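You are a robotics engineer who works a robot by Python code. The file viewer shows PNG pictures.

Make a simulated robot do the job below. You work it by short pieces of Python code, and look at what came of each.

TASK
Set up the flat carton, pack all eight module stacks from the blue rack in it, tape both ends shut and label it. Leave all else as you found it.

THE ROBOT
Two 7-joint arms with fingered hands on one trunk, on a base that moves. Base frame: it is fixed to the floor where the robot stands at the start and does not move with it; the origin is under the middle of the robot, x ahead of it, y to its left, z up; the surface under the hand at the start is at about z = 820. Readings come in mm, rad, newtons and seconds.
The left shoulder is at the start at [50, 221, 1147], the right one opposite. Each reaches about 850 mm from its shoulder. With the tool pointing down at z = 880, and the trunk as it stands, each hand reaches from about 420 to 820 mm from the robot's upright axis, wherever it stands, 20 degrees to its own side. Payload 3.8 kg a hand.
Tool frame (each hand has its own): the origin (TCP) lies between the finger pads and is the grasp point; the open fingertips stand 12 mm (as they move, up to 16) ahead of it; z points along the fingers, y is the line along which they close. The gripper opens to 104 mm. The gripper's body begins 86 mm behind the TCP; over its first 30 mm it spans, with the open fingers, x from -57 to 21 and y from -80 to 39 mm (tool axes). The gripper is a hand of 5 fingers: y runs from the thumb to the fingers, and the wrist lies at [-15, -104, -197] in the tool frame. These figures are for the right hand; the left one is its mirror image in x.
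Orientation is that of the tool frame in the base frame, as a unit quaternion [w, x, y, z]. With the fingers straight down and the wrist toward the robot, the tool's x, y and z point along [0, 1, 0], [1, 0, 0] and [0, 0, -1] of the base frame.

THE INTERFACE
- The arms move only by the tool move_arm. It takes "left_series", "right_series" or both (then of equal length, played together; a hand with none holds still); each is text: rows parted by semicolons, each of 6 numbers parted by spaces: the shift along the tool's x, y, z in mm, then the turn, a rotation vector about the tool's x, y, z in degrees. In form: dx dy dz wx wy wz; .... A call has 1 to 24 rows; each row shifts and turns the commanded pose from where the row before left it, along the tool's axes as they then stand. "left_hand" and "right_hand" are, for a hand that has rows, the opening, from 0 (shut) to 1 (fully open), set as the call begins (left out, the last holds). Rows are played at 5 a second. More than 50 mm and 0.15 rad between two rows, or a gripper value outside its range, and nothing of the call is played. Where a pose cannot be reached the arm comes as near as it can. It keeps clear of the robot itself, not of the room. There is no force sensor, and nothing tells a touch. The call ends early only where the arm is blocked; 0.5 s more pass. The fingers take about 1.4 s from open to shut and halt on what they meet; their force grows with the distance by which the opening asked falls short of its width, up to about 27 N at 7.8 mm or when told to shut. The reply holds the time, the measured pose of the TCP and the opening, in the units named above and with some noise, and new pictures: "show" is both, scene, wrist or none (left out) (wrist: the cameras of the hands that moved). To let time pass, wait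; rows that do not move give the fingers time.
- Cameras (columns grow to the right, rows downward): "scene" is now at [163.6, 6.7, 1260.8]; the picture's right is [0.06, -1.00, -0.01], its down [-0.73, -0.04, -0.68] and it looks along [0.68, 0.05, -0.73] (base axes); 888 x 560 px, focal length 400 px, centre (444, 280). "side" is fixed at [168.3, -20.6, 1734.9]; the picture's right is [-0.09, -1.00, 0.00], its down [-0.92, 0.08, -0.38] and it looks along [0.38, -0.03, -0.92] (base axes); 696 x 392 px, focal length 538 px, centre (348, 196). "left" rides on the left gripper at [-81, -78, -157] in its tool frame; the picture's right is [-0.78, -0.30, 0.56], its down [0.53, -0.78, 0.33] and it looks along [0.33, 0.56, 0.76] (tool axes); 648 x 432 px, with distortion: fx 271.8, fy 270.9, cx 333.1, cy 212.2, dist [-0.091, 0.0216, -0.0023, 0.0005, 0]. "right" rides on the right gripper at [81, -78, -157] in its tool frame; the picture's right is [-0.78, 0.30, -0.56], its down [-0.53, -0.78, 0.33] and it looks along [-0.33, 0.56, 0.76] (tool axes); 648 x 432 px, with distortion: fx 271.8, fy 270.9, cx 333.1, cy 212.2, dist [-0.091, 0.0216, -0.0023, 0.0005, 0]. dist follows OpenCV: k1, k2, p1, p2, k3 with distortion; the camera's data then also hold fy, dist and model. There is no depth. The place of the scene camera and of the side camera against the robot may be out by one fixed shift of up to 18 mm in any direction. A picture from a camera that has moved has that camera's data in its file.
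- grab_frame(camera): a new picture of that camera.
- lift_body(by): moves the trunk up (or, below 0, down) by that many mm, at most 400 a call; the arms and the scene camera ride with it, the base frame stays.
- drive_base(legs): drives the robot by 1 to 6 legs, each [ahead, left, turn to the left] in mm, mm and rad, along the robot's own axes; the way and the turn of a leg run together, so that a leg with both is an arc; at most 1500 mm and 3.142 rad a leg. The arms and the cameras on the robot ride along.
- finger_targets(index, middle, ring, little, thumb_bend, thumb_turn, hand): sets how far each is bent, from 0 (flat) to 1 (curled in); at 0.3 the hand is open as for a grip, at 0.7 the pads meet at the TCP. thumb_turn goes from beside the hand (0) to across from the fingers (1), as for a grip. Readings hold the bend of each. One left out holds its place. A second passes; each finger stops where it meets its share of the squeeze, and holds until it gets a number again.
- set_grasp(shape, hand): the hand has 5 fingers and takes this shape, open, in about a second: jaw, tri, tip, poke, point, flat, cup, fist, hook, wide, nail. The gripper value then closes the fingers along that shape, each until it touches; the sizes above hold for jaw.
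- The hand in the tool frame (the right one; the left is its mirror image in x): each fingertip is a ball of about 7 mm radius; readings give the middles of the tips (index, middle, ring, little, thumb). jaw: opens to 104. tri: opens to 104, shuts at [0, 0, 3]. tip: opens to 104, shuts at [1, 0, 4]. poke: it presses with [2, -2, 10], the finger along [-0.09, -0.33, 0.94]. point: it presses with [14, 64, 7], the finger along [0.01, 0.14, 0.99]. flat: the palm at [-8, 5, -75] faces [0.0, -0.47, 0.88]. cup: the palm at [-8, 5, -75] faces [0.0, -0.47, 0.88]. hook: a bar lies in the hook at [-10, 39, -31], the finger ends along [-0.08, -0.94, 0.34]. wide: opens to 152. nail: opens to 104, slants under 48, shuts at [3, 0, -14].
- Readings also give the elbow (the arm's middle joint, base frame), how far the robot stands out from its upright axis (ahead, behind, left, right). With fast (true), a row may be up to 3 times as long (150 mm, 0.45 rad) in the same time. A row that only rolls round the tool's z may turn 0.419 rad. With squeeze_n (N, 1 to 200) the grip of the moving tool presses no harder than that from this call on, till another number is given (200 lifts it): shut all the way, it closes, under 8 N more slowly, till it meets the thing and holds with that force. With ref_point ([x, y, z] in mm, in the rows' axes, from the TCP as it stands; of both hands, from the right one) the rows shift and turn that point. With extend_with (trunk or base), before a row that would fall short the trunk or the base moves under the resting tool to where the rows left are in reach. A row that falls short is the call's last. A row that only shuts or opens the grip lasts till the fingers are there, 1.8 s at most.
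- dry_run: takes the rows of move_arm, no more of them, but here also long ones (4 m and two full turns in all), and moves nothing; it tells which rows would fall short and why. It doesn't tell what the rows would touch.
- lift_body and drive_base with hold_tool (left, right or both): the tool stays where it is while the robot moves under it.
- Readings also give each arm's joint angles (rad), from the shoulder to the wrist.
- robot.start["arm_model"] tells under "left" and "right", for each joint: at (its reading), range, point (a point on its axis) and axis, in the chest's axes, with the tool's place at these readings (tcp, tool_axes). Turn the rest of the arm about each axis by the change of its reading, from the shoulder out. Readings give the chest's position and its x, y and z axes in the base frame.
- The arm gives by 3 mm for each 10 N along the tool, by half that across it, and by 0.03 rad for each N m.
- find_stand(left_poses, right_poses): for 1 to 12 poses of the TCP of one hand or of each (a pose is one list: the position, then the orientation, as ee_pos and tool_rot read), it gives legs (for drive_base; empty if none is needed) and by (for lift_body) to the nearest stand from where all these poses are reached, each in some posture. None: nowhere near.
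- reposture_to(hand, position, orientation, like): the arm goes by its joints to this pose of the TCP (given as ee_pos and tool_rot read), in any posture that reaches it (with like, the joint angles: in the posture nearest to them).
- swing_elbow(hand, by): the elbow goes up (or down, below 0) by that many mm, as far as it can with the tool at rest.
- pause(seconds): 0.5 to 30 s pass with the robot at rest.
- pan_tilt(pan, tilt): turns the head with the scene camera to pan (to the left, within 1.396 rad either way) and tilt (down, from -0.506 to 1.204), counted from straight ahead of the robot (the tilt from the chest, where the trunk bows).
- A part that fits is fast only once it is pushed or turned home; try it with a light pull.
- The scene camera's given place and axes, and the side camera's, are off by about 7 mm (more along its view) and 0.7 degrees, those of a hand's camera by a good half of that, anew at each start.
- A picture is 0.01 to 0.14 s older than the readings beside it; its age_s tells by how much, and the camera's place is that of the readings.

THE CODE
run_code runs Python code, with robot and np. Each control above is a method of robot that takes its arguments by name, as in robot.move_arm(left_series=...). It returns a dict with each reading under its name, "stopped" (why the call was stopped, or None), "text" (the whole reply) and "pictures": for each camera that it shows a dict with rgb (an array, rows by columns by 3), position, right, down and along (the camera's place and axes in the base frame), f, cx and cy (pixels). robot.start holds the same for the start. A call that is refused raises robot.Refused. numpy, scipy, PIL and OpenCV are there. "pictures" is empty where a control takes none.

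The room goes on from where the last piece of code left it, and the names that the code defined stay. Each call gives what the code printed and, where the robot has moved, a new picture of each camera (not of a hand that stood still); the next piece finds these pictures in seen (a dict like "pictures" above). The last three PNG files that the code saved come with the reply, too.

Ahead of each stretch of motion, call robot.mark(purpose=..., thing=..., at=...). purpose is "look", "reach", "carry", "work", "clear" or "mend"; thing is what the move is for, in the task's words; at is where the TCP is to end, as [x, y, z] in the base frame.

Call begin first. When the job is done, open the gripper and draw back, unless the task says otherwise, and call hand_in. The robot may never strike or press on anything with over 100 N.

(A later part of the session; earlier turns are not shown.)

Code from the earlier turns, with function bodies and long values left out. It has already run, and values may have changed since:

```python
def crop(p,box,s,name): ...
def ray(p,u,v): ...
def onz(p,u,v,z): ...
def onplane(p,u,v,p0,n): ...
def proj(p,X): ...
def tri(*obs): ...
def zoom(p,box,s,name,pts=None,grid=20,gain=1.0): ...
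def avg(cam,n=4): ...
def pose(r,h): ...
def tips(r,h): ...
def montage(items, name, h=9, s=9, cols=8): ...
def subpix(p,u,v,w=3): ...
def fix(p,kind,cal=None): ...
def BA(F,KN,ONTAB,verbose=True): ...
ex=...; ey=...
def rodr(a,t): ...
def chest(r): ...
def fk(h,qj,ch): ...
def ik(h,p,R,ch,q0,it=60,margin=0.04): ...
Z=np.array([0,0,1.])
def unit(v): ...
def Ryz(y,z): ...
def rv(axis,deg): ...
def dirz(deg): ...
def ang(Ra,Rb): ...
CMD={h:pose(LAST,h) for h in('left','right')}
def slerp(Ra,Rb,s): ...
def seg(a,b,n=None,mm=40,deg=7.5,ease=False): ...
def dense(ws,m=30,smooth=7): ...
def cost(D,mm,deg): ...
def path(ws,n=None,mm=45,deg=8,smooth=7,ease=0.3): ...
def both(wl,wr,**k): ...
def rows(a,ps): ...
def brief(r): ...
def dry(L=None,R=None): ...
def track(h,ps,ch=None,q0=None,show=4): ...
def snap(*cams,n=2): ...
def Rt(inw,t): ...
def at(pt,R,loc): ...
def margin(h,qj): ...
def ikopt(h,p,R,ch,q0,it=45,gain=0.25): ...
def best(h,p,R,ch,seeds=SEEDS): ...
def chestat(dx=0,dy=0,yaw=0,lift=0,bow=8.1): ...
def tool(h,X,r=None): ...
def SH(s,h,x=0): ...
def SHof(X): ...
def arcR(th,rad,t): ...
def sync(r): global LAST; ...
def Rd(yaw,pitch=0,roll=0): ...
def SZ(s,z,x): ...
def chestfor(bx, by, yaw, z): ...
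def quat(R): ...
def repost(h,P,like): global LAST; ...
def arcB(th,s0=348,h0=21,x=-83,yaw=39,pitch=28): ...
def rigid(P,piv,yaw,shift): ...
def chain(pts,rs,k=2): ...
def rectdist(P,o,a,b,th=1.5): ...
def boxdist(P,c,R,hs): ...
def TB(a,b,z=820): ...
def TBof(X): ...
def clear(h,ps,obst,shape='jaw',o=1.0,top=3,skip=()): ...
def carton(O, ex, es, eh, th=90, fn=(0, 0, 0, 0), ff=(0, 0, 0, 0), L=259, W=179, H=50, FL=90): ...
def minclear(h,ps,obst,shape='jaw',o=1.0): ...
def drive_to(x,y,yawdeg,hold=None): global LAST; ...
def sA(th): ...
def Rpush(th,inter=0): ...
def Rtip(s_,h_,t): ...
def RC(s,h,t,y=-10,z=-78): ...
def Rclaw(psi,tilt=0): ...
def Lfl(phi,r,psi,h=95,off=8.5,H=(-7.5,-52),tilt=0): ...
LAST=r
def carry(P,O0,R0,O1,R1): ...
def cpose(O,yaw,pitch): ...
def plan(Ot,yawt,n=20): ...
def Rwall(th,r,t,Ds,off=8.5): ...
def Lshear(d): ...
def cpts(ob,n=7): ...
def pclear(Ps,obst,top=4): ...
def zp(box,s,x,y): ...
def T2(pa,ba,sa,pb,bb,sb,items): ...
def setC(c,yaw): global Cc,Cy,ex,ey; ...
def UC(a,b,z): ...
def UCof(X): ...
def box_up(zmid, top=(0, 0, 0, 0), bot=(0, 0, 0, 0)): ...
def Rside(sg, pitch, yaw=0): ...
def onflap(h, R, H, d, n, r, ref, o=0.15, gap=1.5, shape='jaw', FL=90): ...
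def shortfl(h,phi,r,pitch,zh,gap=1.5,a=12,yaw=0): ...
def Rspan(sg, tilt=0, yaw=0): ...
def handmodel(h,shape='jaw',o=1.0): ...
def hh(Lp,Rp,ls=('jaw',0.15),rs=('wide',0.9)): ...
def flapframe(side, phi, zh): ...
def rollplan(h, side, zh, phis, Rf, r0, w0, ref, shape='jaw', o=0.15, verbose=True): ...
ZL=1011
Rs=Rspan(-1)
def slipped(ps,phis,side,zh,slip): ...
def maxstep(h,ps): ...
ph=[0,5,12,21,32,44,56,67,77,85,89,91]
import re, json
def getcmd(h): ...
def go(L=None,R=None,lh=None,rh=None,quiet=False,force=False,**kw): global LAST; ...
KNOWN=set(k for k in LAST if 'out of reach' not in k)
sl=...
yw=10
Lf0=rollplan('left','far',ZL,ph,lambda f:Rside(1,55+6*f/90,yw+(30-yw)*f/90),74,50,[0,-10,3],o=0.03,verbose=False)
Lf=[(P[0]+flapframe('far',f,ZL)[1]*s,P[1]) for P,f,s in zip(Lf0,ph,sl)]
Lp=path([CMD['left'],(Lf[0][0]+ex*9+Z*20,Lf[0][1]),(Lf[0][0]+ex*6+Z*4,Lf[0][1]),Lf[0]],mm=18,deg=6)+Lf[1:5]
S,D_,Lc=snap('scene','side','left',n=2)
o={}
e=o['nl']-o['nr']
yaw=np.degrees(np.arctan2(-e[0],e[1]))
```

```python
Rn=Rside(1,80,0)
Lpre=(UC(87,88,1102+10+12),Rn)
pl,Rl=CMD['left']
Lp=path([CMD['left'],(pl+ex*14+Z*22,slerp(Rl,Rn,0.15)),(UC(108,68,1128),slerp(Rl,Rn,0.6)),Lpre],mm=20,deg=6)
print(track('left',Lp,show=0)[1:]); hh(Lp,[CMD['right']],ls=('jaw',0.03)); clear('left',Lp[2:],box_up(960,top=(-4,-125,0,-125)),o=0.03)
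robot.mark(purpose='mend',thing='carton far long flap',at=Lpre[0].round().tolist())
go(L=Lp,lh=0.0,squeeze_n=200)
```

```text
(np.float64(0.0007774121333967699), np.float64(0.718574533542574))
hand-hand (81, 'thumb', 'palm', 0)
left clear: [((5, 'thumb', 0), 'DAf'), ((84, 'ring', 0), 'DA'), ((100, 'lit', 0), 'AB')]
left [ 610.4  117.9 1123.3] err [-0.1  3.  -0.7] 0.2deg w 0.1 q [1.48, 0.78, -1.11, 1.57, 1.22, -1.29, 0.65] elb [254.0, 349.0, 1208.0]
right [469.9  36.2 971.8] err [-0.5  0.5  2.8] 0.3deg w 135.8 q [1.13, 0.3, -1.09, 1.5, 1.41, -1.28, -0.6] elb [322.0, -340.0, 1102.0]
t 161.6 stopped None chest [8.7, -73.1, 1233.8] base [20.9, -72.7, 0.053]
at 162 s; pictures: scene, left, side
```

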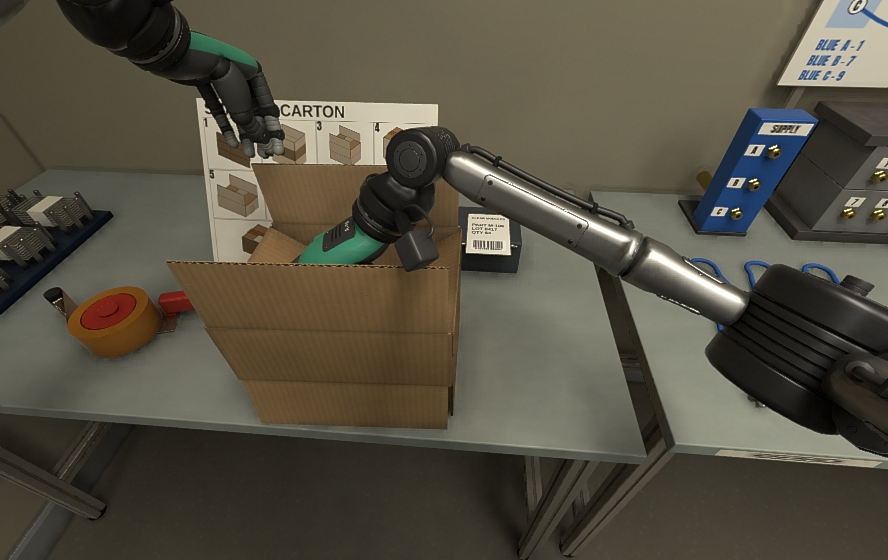

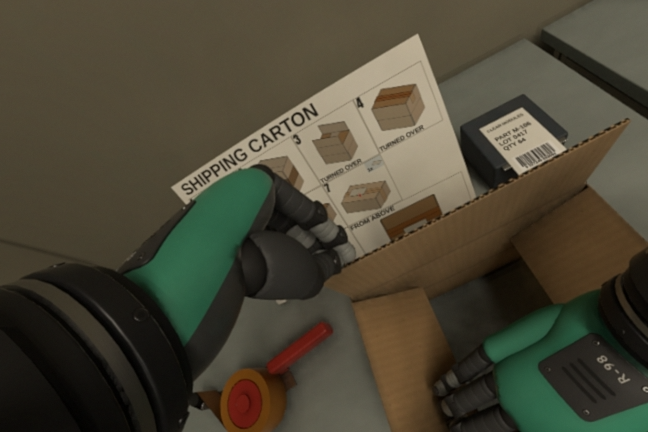

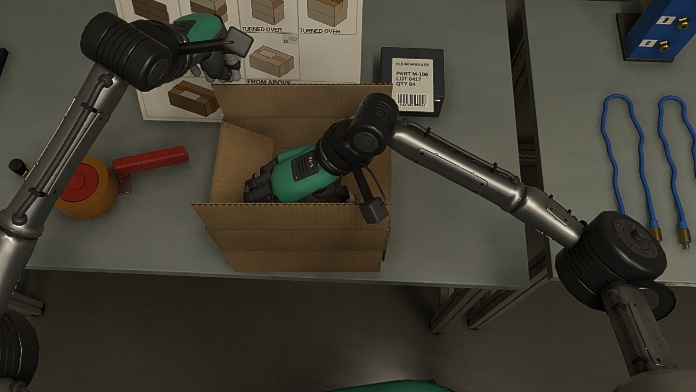

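```python
S,D_,Lc=snap('scene','side','left',n=2)
for nm,its in [('fl',[(S,253,163),(D_,213.5,84.5),(Lc,324,284)]),('fr',[(D_,392,85),(Lc,629,119)]),('fhl',[(S,273,224),(D_,221,121),(Lc,353,300)]),('nl',[(S,167,262),(D_,191,204)])]:
    X,e=tri(*its); print(nm,UCof(X).round(1),e)
print(UCof(tips(LAST,'left')).round(1))
print(UCof(onz(D_,213.5,84.5,1102)),UCof(onz(S,253,163,1102)),UCof(onz(Lc,450,212,1102)))
```

```text
fl [  83.   113.1 1107.6] [0.5, 2.2, 1.9]
fr [  89.7 -132.6 1104.2] [0.9, 0.9]
fhl [  87.6  122.7 1011.1] [3.2, 4.5, 1.3]
nl [ -90.   126.  1101.7] [0.4, 0.4]
[[  91.8   83.3 1120.2]
 [  90.5  100.5 1117.9]
 [  90.8  119.  1119. ]
 [  92.3  134.9 1127.9]
 [  90.9   91.  1123.2]]
[  89.   116.5 1102. ] [  92.6  118.5 1102. ] [  91.2    2.  1102. ]
at 162 s; pictures: none, as the robot has not moved
```

```python
print(LAST['left_fingertips'],LAST['left_bend'],UCof(pose(LAST,'left')[0]))
zoom(Lc,(220,160,440,340),4.5,'/tmp/a.png',gain=1.6)
zoom(S,(190,90,330,200),6,'/tmp/b.png',gain=1.3)
```

```text
[[-7.1, 5.1, 4.4], [10.3, 3.9, 3.7], [28.3, 4.2, -0.5], [42.5, 5.7, -12.0], [0.0, 4.2, 0.1]] [0.71, 0.71, 0.71, 0.71, 0.7, 1.0] [  86.7   91.  1123.3]
at 162 s; pictures: a.png, b.png
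```

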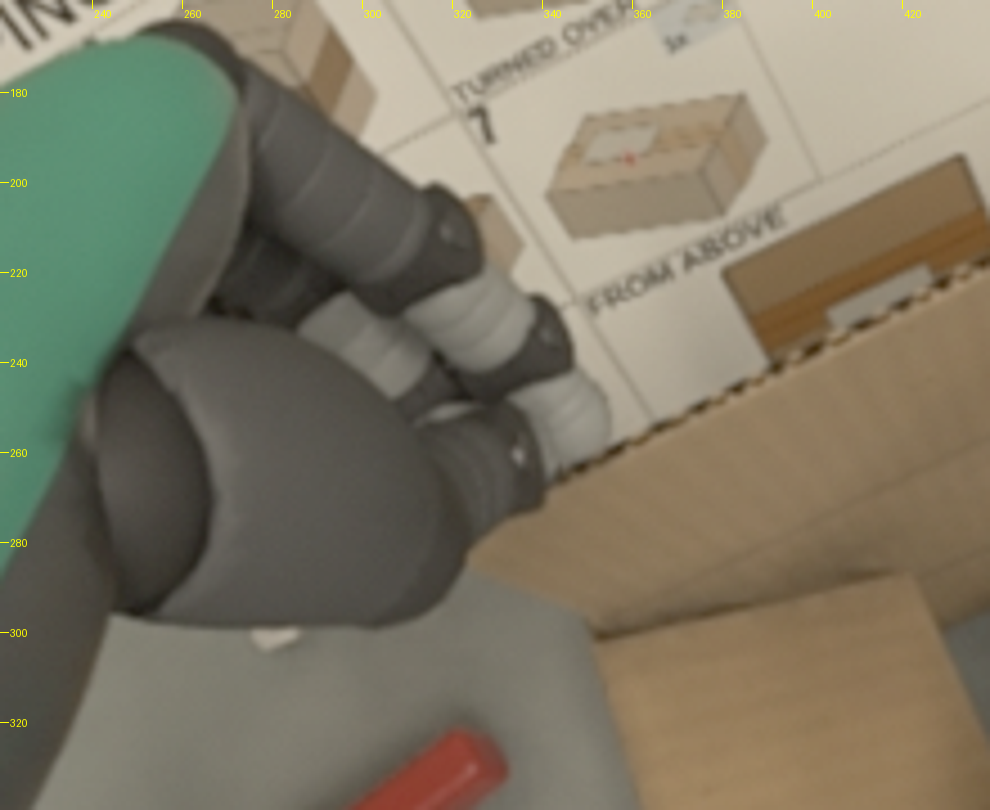

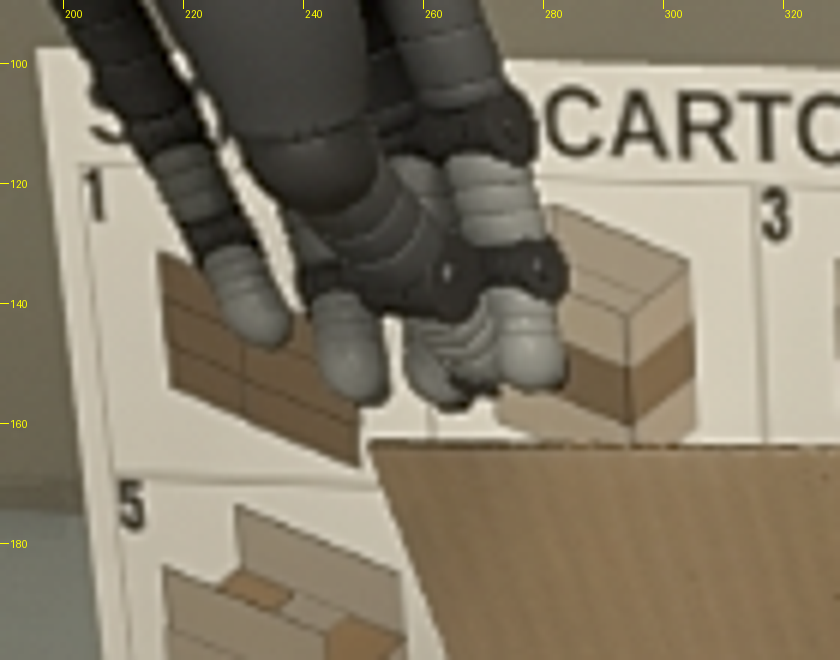

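```python
Hf=UC(91,0,1011)
def Lpinch(beta,lean,r=79,b=76):
    f=np.radians(beta); return (Hf+ey*b+r*(Z*np.cos(f)-ex*np.sin(f)),rv(ey,-lean)@Rn)
Pg=Lpinch(0,0,r=81)
Lp=[(UC(90,84,1121),Rn),(UC(91,79,1112),Rn),(UC(91,76,1100),Rn),Pg]
robot.mark(purpose='reach',thing='carton far long flap',at=Pg[0].round().tolist())
go(L=Lp,lh=0.16,quiet=True)
bs=[0,0,3,9,17,26,35,44,51,55]
Lp=[Lpinch(b,b*0.45,r=81-min(b,9)/9*2.0) for b in bs]
Rp=[CMD['right']]*6+path([CMD['right'],(CMD['right'][0]+Z*38-ex*6,CMD['right'][1])],n=4)
hh(Lp,Rp,ls=('jaw',0.03)); clear('left',Lp,{'near':box_up(960)['BCf']},o=0.03)
robot.mark(purpose='work',thing='carton far long flap',at=Lp[-1][0].round().tolist())
go(L=Lp,R=Rp,lh=0.0,squeeze_n=14)
print(LAST['left_fingertips'])
```

```text
hand-hand (5, 'thumb', 'lit', 9)
left clear: [((13, 'wrist', 9), 'near')]
NOTE ["right joints allow a turn about the tool's z of: [2.269, -1.396]"] None
left [ 546.6  109.  1064.5] err [-2.3  0.6  8.2] 1.0deg w 1.2 q [1.09, 1.16, -1.1, 2.17, 0.56, -0.84, 1.12] elb [149.0, 414.0, 1168.0]
right [ 464.4   36.3 1007.4] err [0.  0.  0.4] 0.3deg w 135.8 q [1.18, 0.29, -1.06, 1.54, 1.44, -1.34, -0.55] elb [328.0, -338.0, 1115.0]
t 166.5 stopped None chest [6.6, -75.1, 1232.9] base [20.8, -72.7, 0.053]
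[[-6.2, 3.1, 3.0], [10.6, 6.1, 3.0], [27.5, 5.4, 0.0], [42.4, 2.6, -12.7], [0.2, -10.6, 2.5]]
at 167 s; pictures: scene, right, left, side
```

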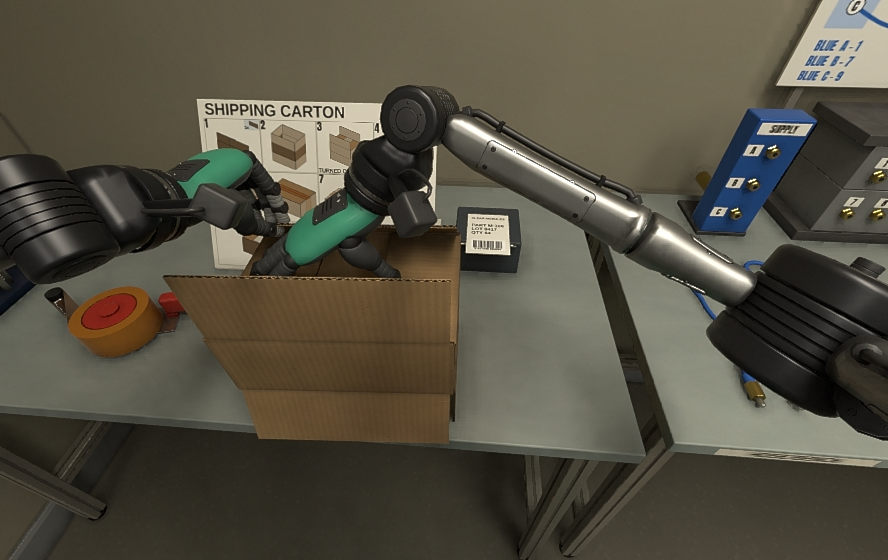

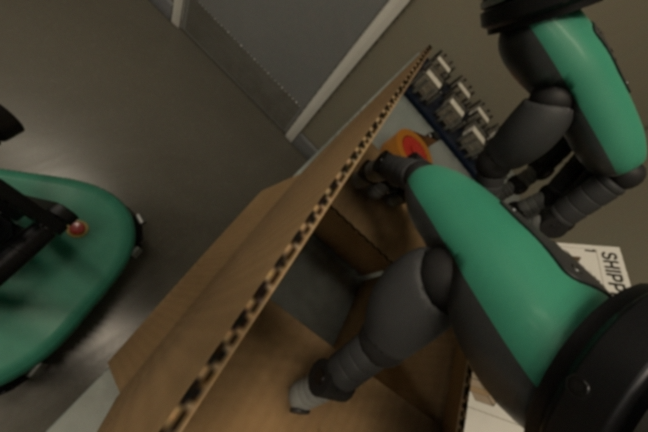

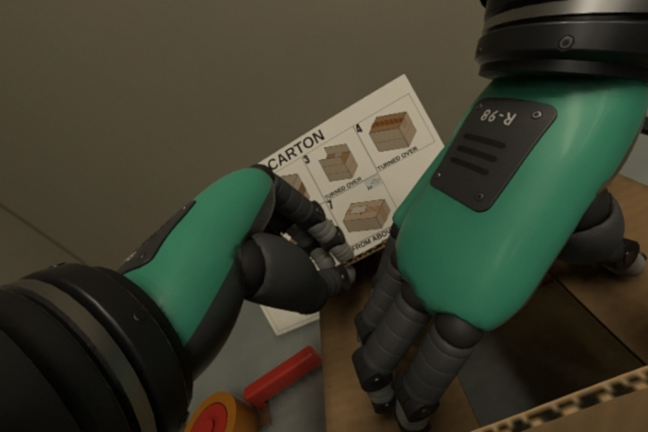

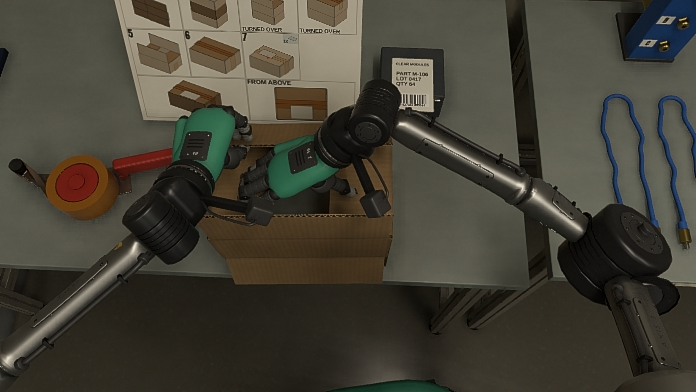

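```python
KNOWN|={"right joints allow a turn about the tool's z of","left joints allow a turn about the tool's z of"}
S,D_,Lc,Rc=snap('scene','side','left','right',n=2)
zoom(S,(150,170,490,470),3.2,'/tmp/a.png',gain=1.3)
zoom(D_,(170,90,420,300),4,'/tmp/b.png',gain=1.3)
zoom(Lc,(240,160,500,400),4,'/tmp/c.png',gain=1.7)
print(UCof(tips(LAST,'right')).round(),UCof(tips(LAST,'left')).round())
```

```text
[[ -72.   68. 1014.]
 [ -55.   72. 1013.]
 [ -38.   76. 1018.]
 [ -22.   75. 1038.]
 [ -34.  -76. 1016.]] [[  28.   70. 1064.]
 [  32.   86. 1063.]
 [  31.  103. 1063.]
 [  24.  120. 1071.]
 [  15.   76. 1058.]]
at 167 s; pictures: a.png, b.png, c.png
```

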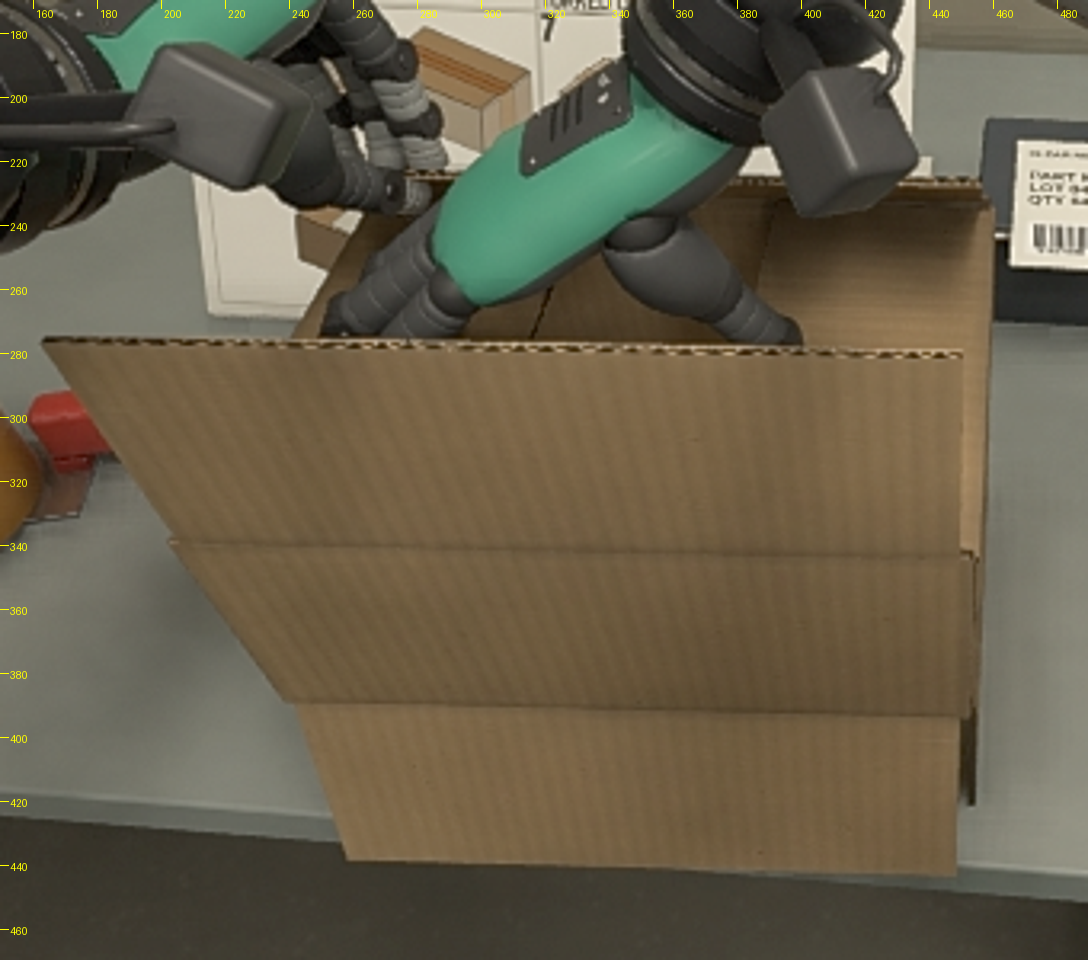

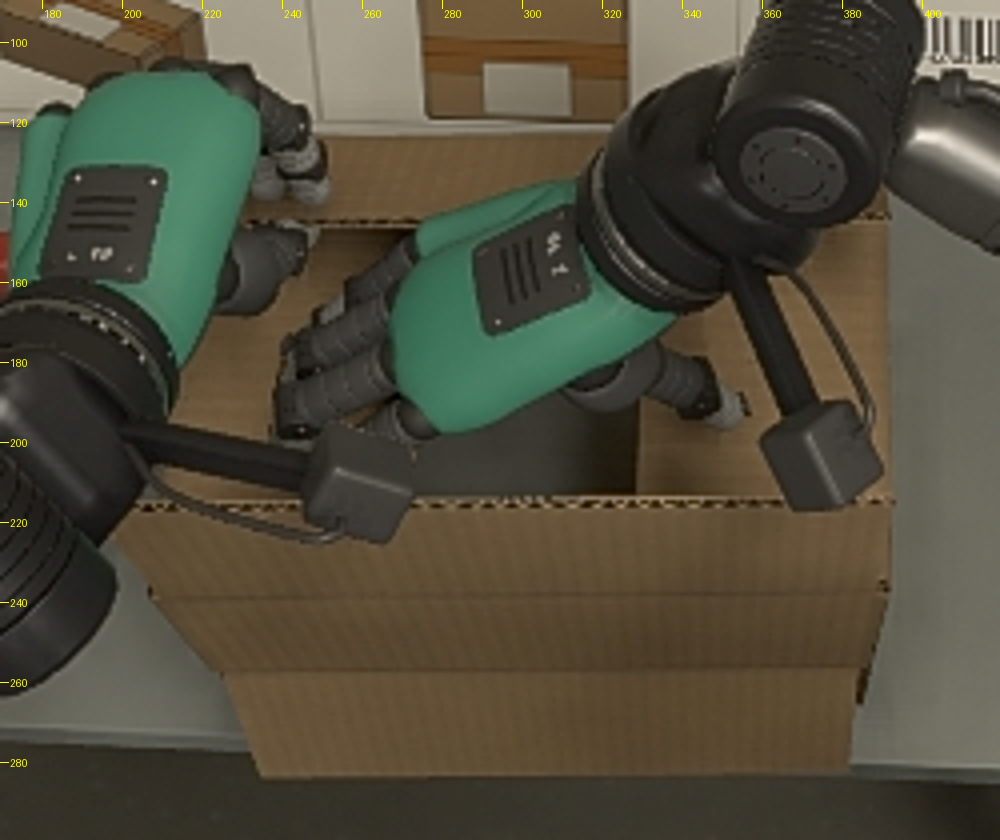

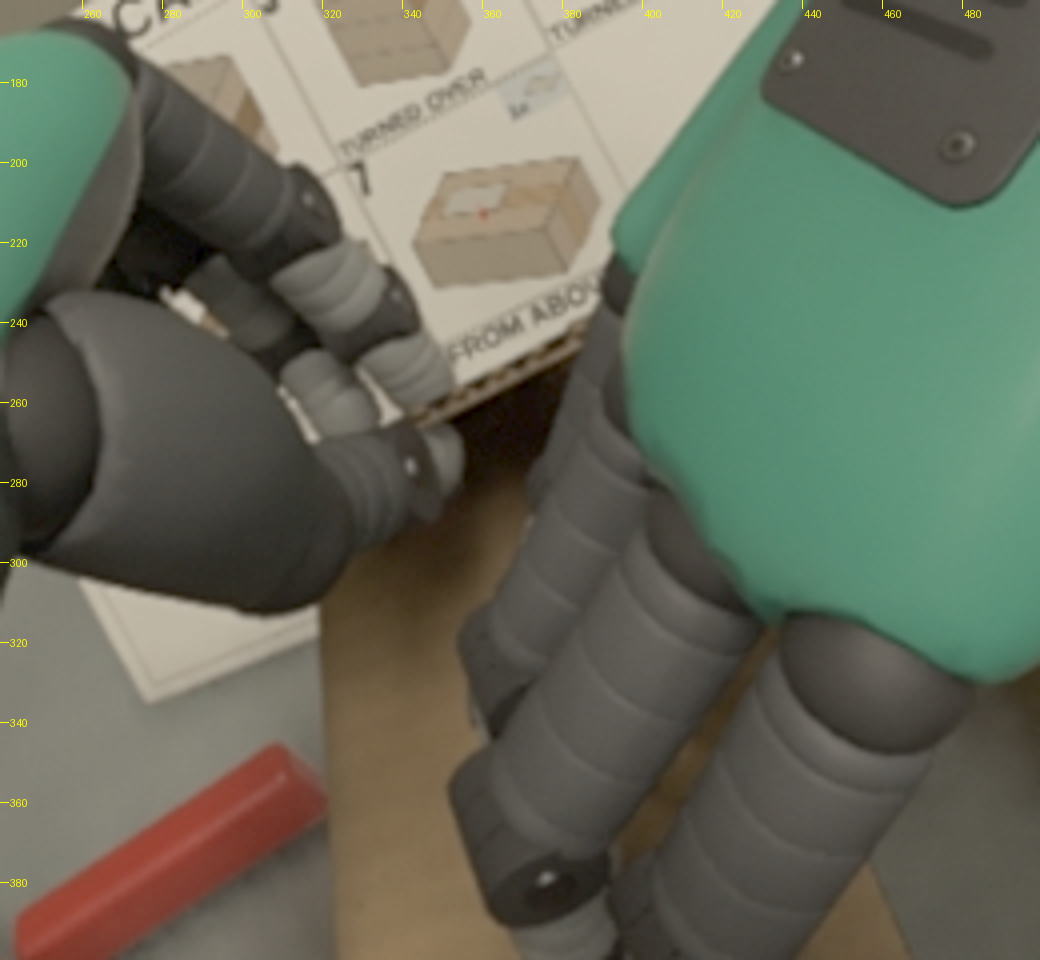

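```python
o=T2(S,(150,170),3.2,D_,(170,90),4,[('nr',(962,355),(893,502)),('hl',(169,541),(150,594)),('hr',(962,553),(880,594)),('lol',(288,702),(222,672)),('lor',(962,717),(862,668)),('footl',(347,860),(261,777)),('footr',(956,877),(848,773)),('rfoot',(972,804),(861,703)),('ftipR',(983,183),(890,215))])
for k in o: print(k,UCof(o[k]).round(1))
print(UCof(onz(D_,*zp((170,90),4,450,135),1011)),UCof(tri((S,*zp((150,170),3.2,42,339)),(Rc,432,47))[0]))
```

```text
nr [ 402.4  -85.3 1099.6] [0.9, 0.9] [[  15.   255.9 1099.6]]
hl [ 422.9  171.5 1007.6] [0.1, 0.1] [[   2.7  513.2 1007.6]]
hr [ 399.1  -86.1 1015.9] [0.3, 0.3] [[  11.8  254.7 1015.9]]
lol [421.3 167.  910.7] [0.6, 0.6] [[  1.7 508.5 910.7]]
lor [403.1 -86.8 909.3] [0.4, 0.4] [[ 15.8 254.5 909.3]]
footl [401.  169.2 819.7] [0.3, 0.3] [[-18.8 508.1 819.7]]
footr [382.7 -83.9 817.2] [0.1, 0.1] [[ -4.7 254.8 817.2]]
rfoot [412.1 -92.3 821.3] [0.1, 0.1] [[ 25.5 250.1 821.3]]
ftipR [ 519.8  -99.7 1069.2] [0.6, 0.6] [[ 133.3  256.6 1069.2]]
nr [-102.  -130.3 1099.6]
hl [-104.9  127.4 1007.6]
hr [-105.2 -131.3 1015.9]
lol [-106.1  122.7  910.7]
lor [-101.2 -131.6  909.3]
footl [-126.5  123.1  819.7]
footr [-121.7 -130.6  817.2]
rfoot [ -91.7 -136.4  821.3]
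ftipR [  16.2 -133.9 1069.2]
[  80.7   30.9 1011. ] [-105.   123.1 1099.4]
at 167 s; pictures: none, as the robot has not moved
```

```python
setC(UC(-12.5,-3.5,0),Cy); print(Cc,Cy)
pl,Rl=CMD['left']; pm=pose(LAST,'left')[0]
Lrel=(pm-ex*4+Z*1,Rl)
Rtop=(UC(-42,-55,1135),rv(ey,-12)@Rs)
Rp=path([CMD['right'],(CMD['right'][0]+Z*45-ey*8-ex*3,CMD['right'][1]),Rtop],mm=28)
Lp=path([CMD['left'],Lrel],n=3)+[Lrel]*(len(Rp)-3)
hh(Lp,Rp,ls=('jaw',0.03),rs=('wide',0.6)); clear('right',Rp,{k:v for k,v in box_up(960,top=(-48,-90,0,-90)).items() if k in('DAf','BCf')},'wide',0.6)
robot.mark(purpose='clear',thing='carton short flaps',at=Rtop[0].round().tolist())
go(L=Lp,R=Rp,rh=0.10)
robot.mark(purpose='work',thing='carton far long flap',at=UC(35,80,1020).round().tolist())
r=robot.finger_targets(thumb_bend=0.42,hand='left'); LAST=r; brief(r); print(r['left_fingertips'],UCof(tips(LAST,'left')).round())
```

```text
[503.1  32.8   0. ] -5.211454175781549
hand-hand (13, 'thumb', 'lit', 0)
right clear: [((18, 'lit', 0), 'DAf'), ((23, 'idx', 1), 'BCf')]
left [ 541.8  110.8 1067.5] err [-0.8  1.4  2. ] 0.8deg w 0.5 q [1.12, 1.18, -1.12, 2.19, 0.58, -0.84, 1.12] elb [149.0, 417.0, 1176.0]
right [ 459.5  -17.6 1134.7] err [ 3.3  0.6 -0.3] 0.5deg w 18.6 q [1.32, 0.47, -0.93, 1.89, 1.35, -1.45, -0.22] elb [328.0, -391.0, 1164.0]
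t 168.9 stopped None chest [8.5, -73.7, 1233.6] base [20.9, -72.8, 0.053]
left [ 541.4  111.  1067. ] err [-1.2  1.6  1.5] 0.5deg w 34.7 q [1.12, 1.18, -1.12, 2.19, 0.59, -0.84, 1.12] elb [146.0, 418.0, 1176.0]
right [ 459.4  -17.4 1134.6] err [ 3.2  0.8 -0.4] 0.5deg w 14.8 q [1.32, 0.47, -0.93, 1.89, 1.35, -1.45, -0.22] elb [328.0, -391.0, 1164.0]
t 170.2 stopped None chest [8.5, -73.6, 1233.6] base [20.9, -72.7, 0.053]
[[-6.4, 5.6, 4.2], [12.9, 6.6, 4.1], [27.4, 6.1, 0.7], [42.4, 2.6, -12.7], [4.7, -44.2, 3.1]] [[  37.   74. 1067.]
 [  40.   93. 1064.]
 [  39.  108. 1065.]
 [  32.  125. 1073.]
 [  -7.   86. 1045.]]
at 170 s; pictures: scene, right, left, side
```

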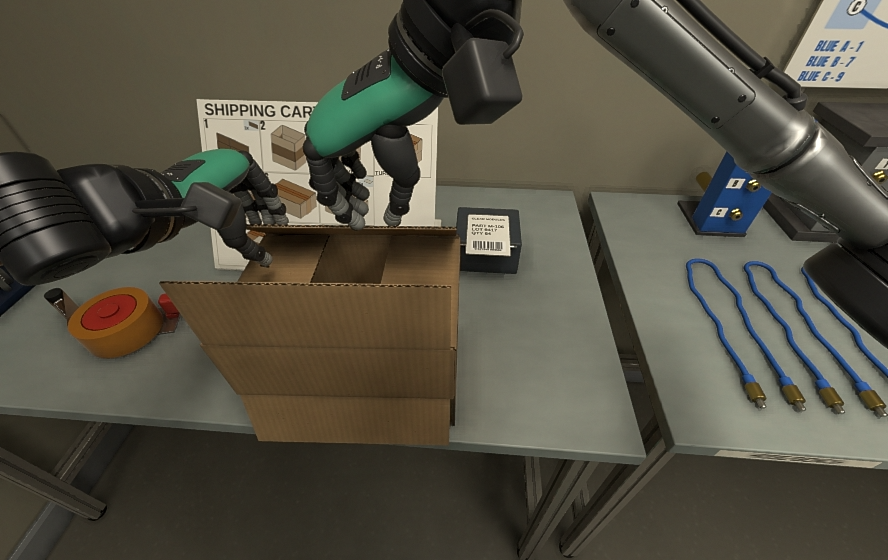

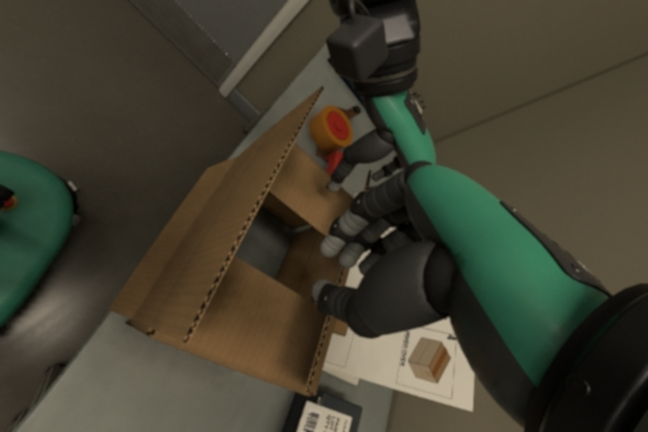

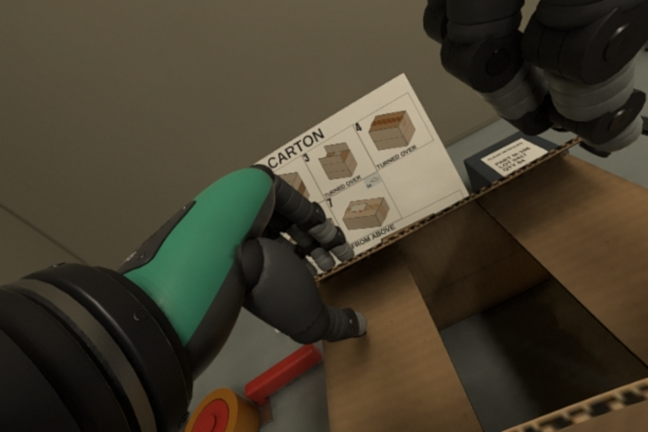

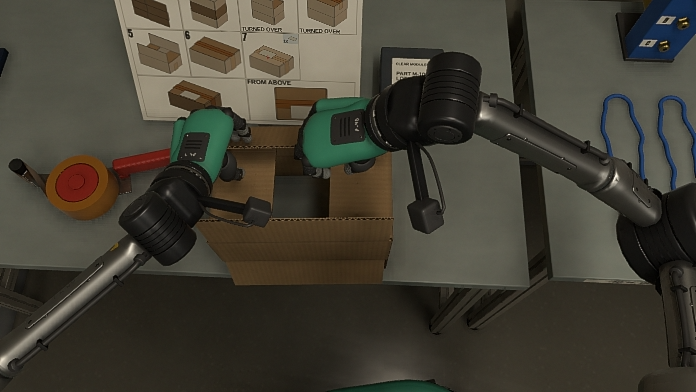

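```python
S,D_,Rc=snap('scene','side','right',n=2)
o={}
for nm,its in [('hl',[(S,201,345),(D_,207,241)]),('hr',[(S,450,348),(D_,390,240)]),('nr',[(S,450,287),(D_,393,219),(Rc,187,342)]),('nl',[(S,160,282),(Rc,323,87)]),('footl',[(S,258,441),(D_,235,284)]),('footr',[(S,448,444),(D_,382,284)])]:
    X,e=tri(*its); o[nm]=X; print(nm,UCof(X).round(1),TBof(X).round(1),e)
e=o['nl']-o['nr']+o['hl']-o['hr']; yaw=np.degrees(np.arctan2(-e[0],e[1])); setC(np.mean([o[k] for k in('nl','nr','hl','hr')],0)+dirz(yaw)[0]*92.5,yaw); print(Cc,Cy)
ML=np.array([12.5,6.6,4.1]); t0=UCof(CMD['left'][0]+CMD['left'][1]@ML); print(t0)
def Lfar(beta,r,lean,off=8.5):
    H,d,n,w=flapframe('far',beta,1010); return at(H+d*r+n*off+ey*t0[1],rv(ey,-lean)@Rside(1,80,0),ML)
r0=np.sqrt((92-t0[0])**2+(t0[2]-1010)**2-72); b0=np.degrees(np.arctan2(92-t0[0],t0[2]-1010)+np.arcsin(8.5/r0)); print(r0,b0)
Lp=[Lfar(b0+(92-b0)*f,r0+(58-r0)*f,25-31*f) for f in (0.04,.12,.24,.38,.53,.68,.82,.93,1.0)]
Rf0=rollplan('right','near',1010,ph,lambda f:Rspan(-1,30),80,-45,[-43,18,-12])
print([UCof(P[0]).round().tolist() for P in Rf0])
```

```text
hl [ -96.1  131.5 1004.4] [[  -1.1  513.7 1004.4]] [0.4, 0.4]
hr [ -94.5 -128.1 1011.7] [[  10.   254.4 1011.7]] [0.4, 0.4]
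nr [ -91.4 -126.7 1095.7] [[  13.   255.9 1095.7]] [0.5, 2.1, 1.9]
nl [ -97.2  127.2 1098.6] [[  -2.   509.4 1098.6]] [0.9, 0.9]
footl [-114.2  127.2  816.2] [[-19.  508.7 816.2]] [0.9, 0.9]
footr [-115.4 -126.8  833.8] [[-10.9 254.9 833.8]] [0.1, 0.1]
[500.9  35.3   0. ] -4.383893251935658
[  44.7   88.5 1062.6]
70.28081038538592 48.925971467745526
[(0, 'lit', 80, -45), (5, 'lit', 79, -45), (12, 'lit', 78, -45), (21, 'lit', 77, -45), (32, 'ring', 56, -46), (44, 'ring', 54, -46), (56, 'thumb', 26, -78), (67, 'idx', 18, -48), (77, 'idx', 17, -48), (85, 'idx', 16, -48), (89, 'idx', 15, -48), (91, 'idx', 15, -48)]
[[-132.0, -63.0, 1058.0], [-125.0, -63.0, 1058.0], [-115.0, -63.0, 1057.0], [-104.0, -63.0, 1053.0], [-93.0, -63.0, 1049.0], [-84.0, -63.0, 1042.0], [-78.0, -63.0, 1035.0], [-76.0, -63.0, 1032.0], [-74.0, -63.0, 1029.0], [-74.0, -63.0, 1027.0], [-74.0, -63.0, 1026.0], [-74.0, -63.0, 1025.0]]
at 170 s; pictures: none, as the robot has not moved
```

```python
sl=np.interp(ph,[0,32,56,91],[0,-7,2,24])
Rf=[(P[0]+flapframe('near',f,1010)[1]*s,P[1]) for P,f,s in zip(Rf0,ph,sl)]
Rp=path([CMD['right'],(UC(-110,-62,1135),slerp(CMD['right'][1],Rf[0][1],0.5)),(Rf[0][0]-ex*18+Z*40,Rf[0][1]),(Rf[0][0]-ex*10+Z*3,Rf[0][1])],n=len(Lp))
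hh(Lp,Rp,ls=('jaw',0.3),rs=('jaw',0.15)); hh([Lp[-1]],Rf,ls=('jaw',0.05),rs=('jaw',0.15)); clear('right',Rp,{'near':box_up(960)['BCf']},o=0.15); print(track('right',Rp+Rf,show=6)[1:])
go(L=Lp,R=Rp)
print(UCof(tips(LAST,'left')).round(),LAST['left_fingertips'])
```

```text
hand-hand (16, 'cam', 'mid', 2)
hand-hand (73, 'cam', 'palm', 7)
right clear: [((10, 'lit', 8), 'near')]
right 0 [ 442.5  -18.2 1135. ] [1.32, 0.49, -0.95, 1.97, 1.32, -1.44, -0.17] e 0 0 elb [ 327. -395. 1166.] wr [ 400. -119. 1330.]
right 6 [ 350.6  -16.3 1090.9] [1.3, 0.59, -1.16, 2.44, 0.93, -1.41, 0.12] e 0 0 elb [ 315. -419. 1158.] wr [ 258. -114. 1270.]
right 12 [ 391.1  -19.5 1049.2] [1.25, 0.66, -1.25, 2.35, 0.85, -1.24, 0.02] e 0 0 elb [ 301. -436. 1147.] wr [ 298. -117. 1228.]
right 18 [ 442.6  -23.4 1028.4] [1.23, 0.68, -1.27, 2.19, 0.88, -1.12, -0.11] e 0 0 elb [ 298. -440. 1144.] wr [ 349. -121. 1207.]
right 20 [ 446.6  -23.7 1024.6] [1.23, 0.68, -1.27, 2.18, 0.87, -1.1, -0.12] e 0 0 elb [ 297. -440. 1142.] wr [ 353. -121. 1203.]
(np.float64(0.004509338844516371), np.float64(0.06174791065150842))
left [ 534.9  111.8 1026.2] err [0.3 1.9 2.9] 0.2deg w 34.4 q [1.29, 0.95, -1.17, 1.87, 1.15, -1.24, 0.82] elb [213.0, 382.0, 1178.0]
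right [ 355.9  -16.2 1064.2] err [1.2 0.5 3.1] 0.5deg w 14.8 q [1.21, 0.61, -1.19, 2.44, 0.83, -1.38, 0.08] elb [303.0, -423.0, 1134.0]
t 172.5 stopped None chest [8.5, -73.7, 1233.3] base [20.8, -72.7, 0.053]
[[  33.   72. 1023.]
 [  32.   89. 1021.]
 [  31.  105. 1020.]
 [  31.  123. 1031.]
 [ -16.   83. 1027.]] [[-6.4, 5.6, 4.2], [10.9, 4.9, 2.6], [26.7, 3.8, 0.9], [42.4, 2.6, -12.7], [4.7, -44.2, 3.1]]
at 172 s; pictures: scene, right, left, side
```

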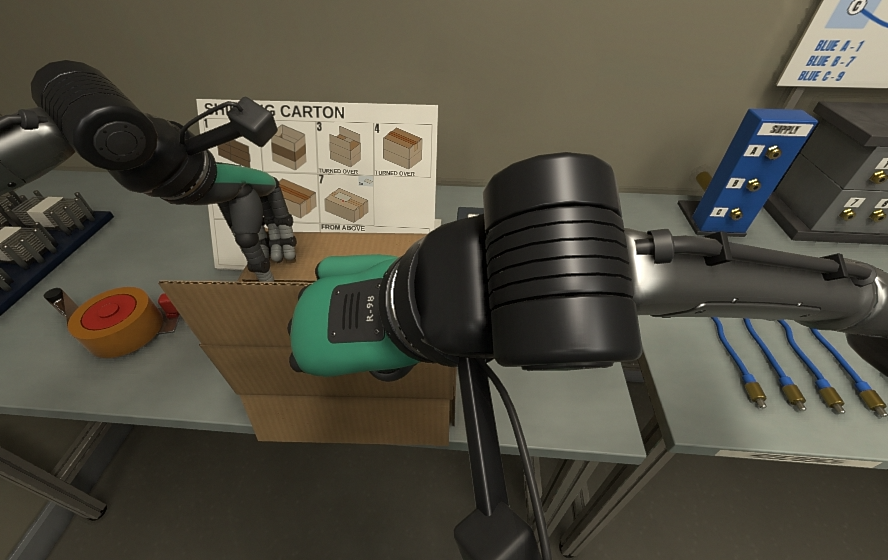

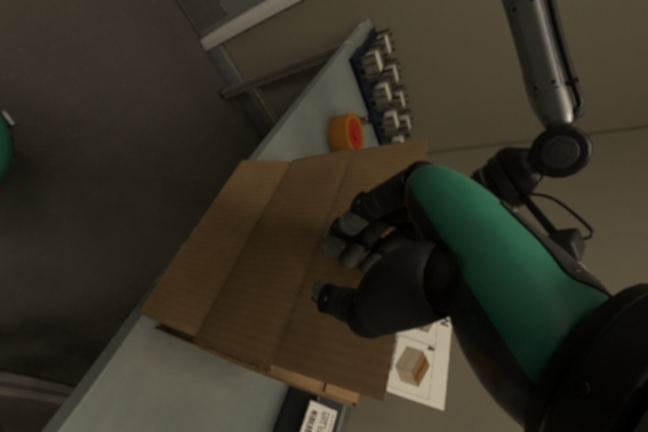

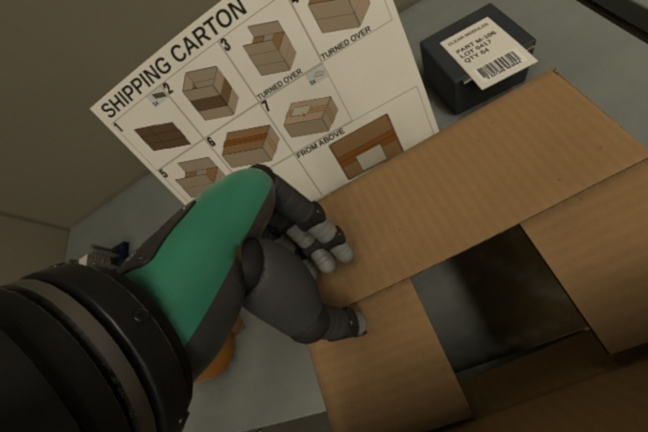

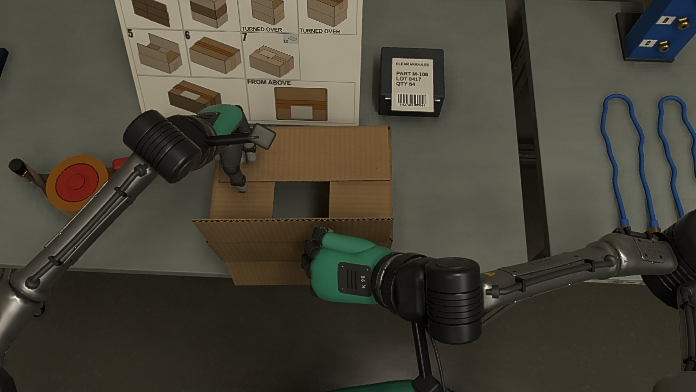

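```python
pl,Rl=CMD['left']; Lhold=(pl-Z*2+ex*1,Rl)
Rp=[(Rf[0][0]-ex*5,Rf[0][1])]+Rf[:5]
robot.mark(purpose='work',thing='carton near long flap',at=Rf[-1][0].round().tolist())
go(L=[Lhold]*len(Rp),R=Rp,lh=0.04)
```

```text
left [ 536.   108.9 1023.6] err [ 0.4 -0.9  2.3] 0.3deg w 7.5 q [1.29, 0.94, -1.17, 1.86, 1.15, -1.23, 0.82] elb [210.0, 378.0, 1178.0]
right [ 399.1  -19.7 1044.5] err [-0.4  0.4  1.8] 0.3deg w 14.7 q [1.17, 0.64, -1.19, 2.33, 0.84, -1.26, -0.04] elb [296.0, -433.0, 1131.0]
t 174.2 stopped None chest [8.7, -74.2, 1233.3] base [20.9, -72.8, 0.053]
at 174 s; pictures: scene, right, left, side
```

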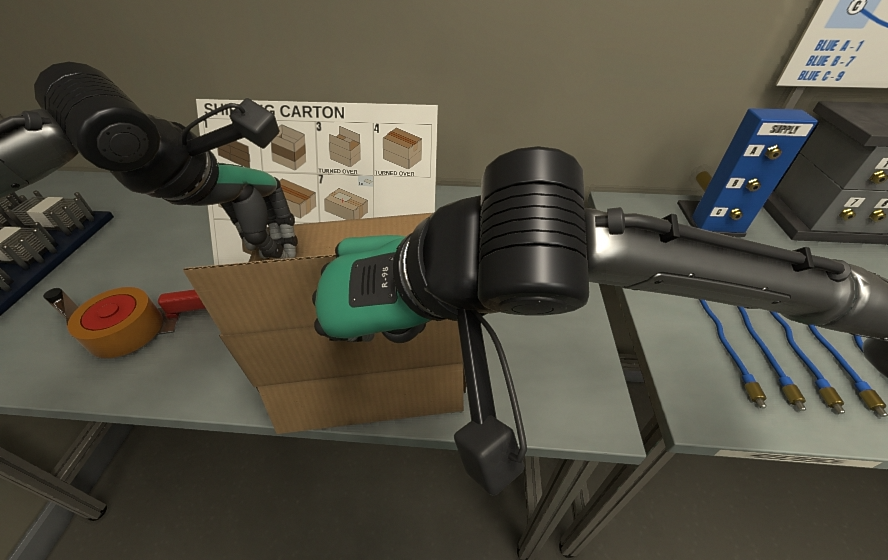

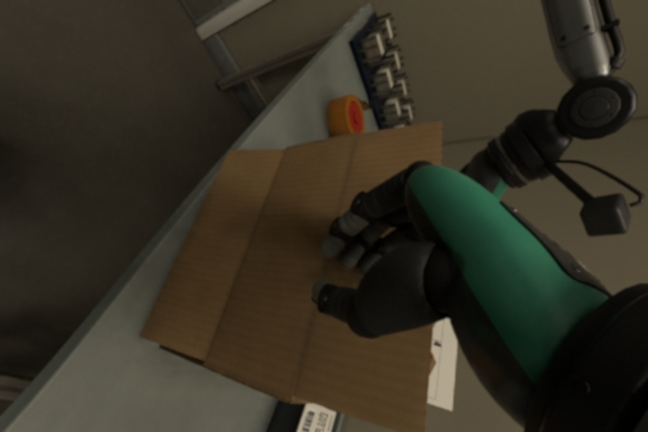

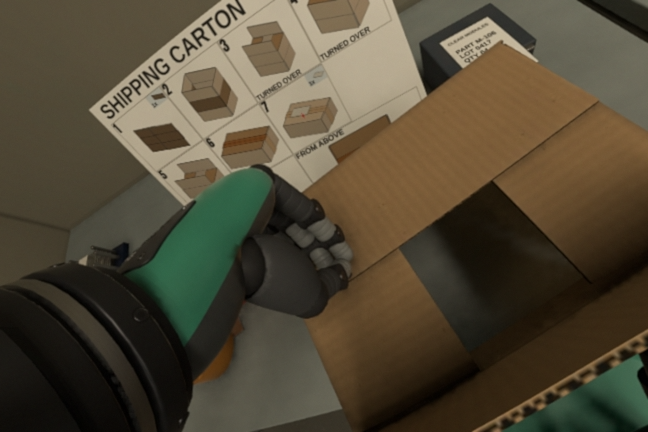

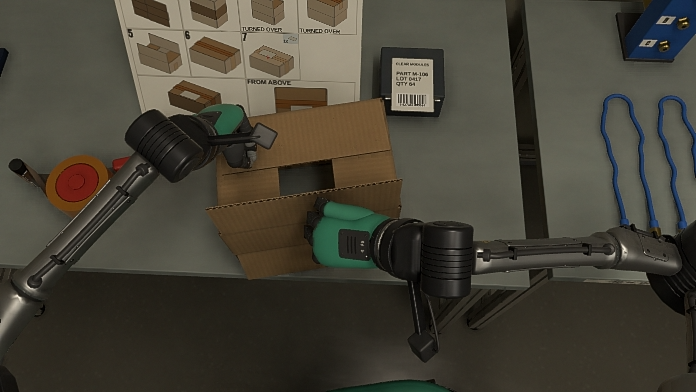

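```python
S,D_,Lc,Rc=snap('scene','side','left','right',n=2)
o={}
for nm,its in [('nl',[(S,184,268),(D_,206,208),(Rc,442,121)]),('hl',[(S,219,335),(D_,217,235),(Rc,357,136)]),('fhR',[(D_,384,99),(Lc,501,42)]),('ftR',[(D_,391,151),(Lc,597,102)]),('footl',[(S,276,431),(D_,248,279),(Rc,228,150)]),('footr',[(S,463,411),(Rc,141,336)])]:
    X,e=tri(*its); o[nm]=X; print(nm,X.round(1),TBof(X).round(1),e)
o['nr']=onz(D_,402,179,1100); print(o['nr'])
e=o['nl']-o['nr']; yaw=np.degrees(np.arctan2(-e[0],e[1])); e2=o['footl']-o['footr']; print(yaw,np.degrees(np.arctan2(-e2[0],e2[1])))
a_,b_=dirz(yaw); setC((o['hl']-b_*129+a_*92+o['fhR']+b_*127-a_*92)/2,yaw); print(Cc,Cy)
for k in o: print(k,UCof(o[k]).round(1))
print(UCof(tips(LAST,'left')).round(),UCof(tips(LAST,'right')).round())
```

```text
nl [ 429.3  149.9 1102.5] [[  11.7  492.6 1102.5]] [0.4, 0.7, 0.9]
hl [ 428.5  155.4 1008.7] [[  10.3  497.9 1008.7]] [0.8, 3.1, 3.7]
fhR [ 634.4 -103.3 1006.9] [[ 247.4  267.6 1006.9]] [2.0, 2.0]
ftR [ 540.  -104.4 1008.5] [[ 153.9  254.4 1008.5]] [1.3, 1.3]
footl [408.6 146.3 819.8] [[ -8.3 486.4 819.8]] [2.3, 1.0, 1.5]
footr [378.9 -99.8 914.7] [[ -6.5 238.5 914.7]] [0.7, 0.7]
[ 450.6 -101.9 1100. ]
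4.829553163669044 -6.888169710905145
[531.6  25.    0. ] 4.829553163669044
nl [ -91.4  133.  1102.5]
hl [ -91.7  138.5 1008.7]
fhR [  91.7 -136.5 1006.9]
ftR [  -2.4 -129.7 1008.5]
footl [-112.3  131.1  819.8]
footr [-162.6 -111.6  914.7]
nr [ -91.4 -119.7 1100. ]
[[  15.   77. 1021.]
 [  17.   93. 1018.]
 [  23.  109. 1019.]
 [  30.  125. 1029.]
 [   6.   85. 1025.]] [[-137.  -18. 1038.]
 [-123.  -22. 1047.]
 [-110.  -22. 1058.]
 [-103.  -22. 1076.]
 [-137.  -50. 1042.]]
at 174 s; pictures: none, as the robot has not moved
```

```python
Rn2=Rside(-1,68,0); pr,Rr=CMD['right']
Rhov=(UC(-92.5,-62,1120),Rn2)
Rp=path([CMD['right'],(pr-ex*16+Z*30-ey*8,slerp(Rr,Rn2,0.08)),(UC(-140,-58,1140),slerp(Rr,Rn2,0.5)),(UC(-100,-62,1140),slerp(Rr,Rn2,0.95)),Rhov],mm=25)
print(len(Rp),track('right',Rp,show=4)[1:]); clear('right',Rp,{'near':box_up(960)['BCf']},o=0.2); hh([CMD['left']],Rp,ls=('jaw',0.05),rs=('jaw',0.2))
def Rpinch(beta,lean,r=76,b=-62):
    H,d,n,w=flapframe('near',beta,1010); return (H+ey*b+r*d,rv(ey,lean)@Rn2)
bs=[0,0,0,3,9,17,26,35,43,50]; rs_=[77,76,74,73,73,74,75,76,77,77]
Rq=[Rpinch(b,b*0.45,r) for b,r in zip(bs,rs_)]
print(track('right',Rp+Rq,show=0)[1:]); hh([CMD['left']],Rq,ls=('jaw',0.05),rs=('jaw',0.05))
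robot.mark(purpose='mend',thing='carton near long flap',at=Rhov[0].round().tolist())
go(R=Rp,rh=0.14)
```

```text
right 0 [ 392.3  -24.5 1056.9] [1.18, 0.65, -1.16, 2.36, 0.85, -1.3, 0.03] e 0 0 elb [ 297. -435. 1133.] wr [ 299. -122. 1235.]
right 4 [ 391.6  -38.2 1111.7] [1.23, 0.63, -1.0, 2.37, 0.94, -1.46, 0.47] e 0 0 elb [ 304. -433. 1147.] wr [ 297. -136. 1289.]
right 8 [ 411.3  -44.8 1140. ] [1.26, 0.61, -0.93, 2.3, 0.97, -1.57, 0.94] e 0 0 elb [ 309. -429. 1155.] wr [ 316. -142. 1317.]
right 12 [ 438.5  -45.  1134.1] [1.24, 0.61, -0.93, 2.22, 0.94, -1.61, 1.35] e 0 0 elb [ 309. -427. 1151.] wr [ 342. -141. 1311.]
right 13 [ 444.6  -44.5 1120. ] [1.22, 0.62, -0.95, 2.21, 0.91, -1.59, 1.41] e 0 0 elb [ 305. -429. 1145.] wr [ 348. -141. 1297.]
14 (np.float64(0.0034852627394060948), np.float64(0.12788747177386606))
right clear: [((7, 'lit', 0), 'near')]
hand-hand (65, 'cam', 'mid', 6)
(np.float64(0.0034852627394060948), np.float64(0.12788747177386606))
hand-hand (57, 'cam', 'cam', 9)
left [ 534.   108.7 1023.6] err [-1.6 -1.1  2.3] 0.3deg w 4.8 q [1.28, 0.94, -1.17, 1.86, 1.14, -1.23, 0.82] elb [210.0, 378.0, 1178.0]
right [ 446.2  -44.4 1120.5] err [1.6 0.1 0.5] 0.6deg w 20.8 q [1.09, 0.53, -0.83, 2.2, 0.84, -1.68, 1.33] elb [300.0, -409.0, 1113.0]
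t 177.6 stopped None chest [9.1, -72.3, 1233.8] base [20.9, -72.8, 0.053]
at 178 s; pictures: scene, right, side
```

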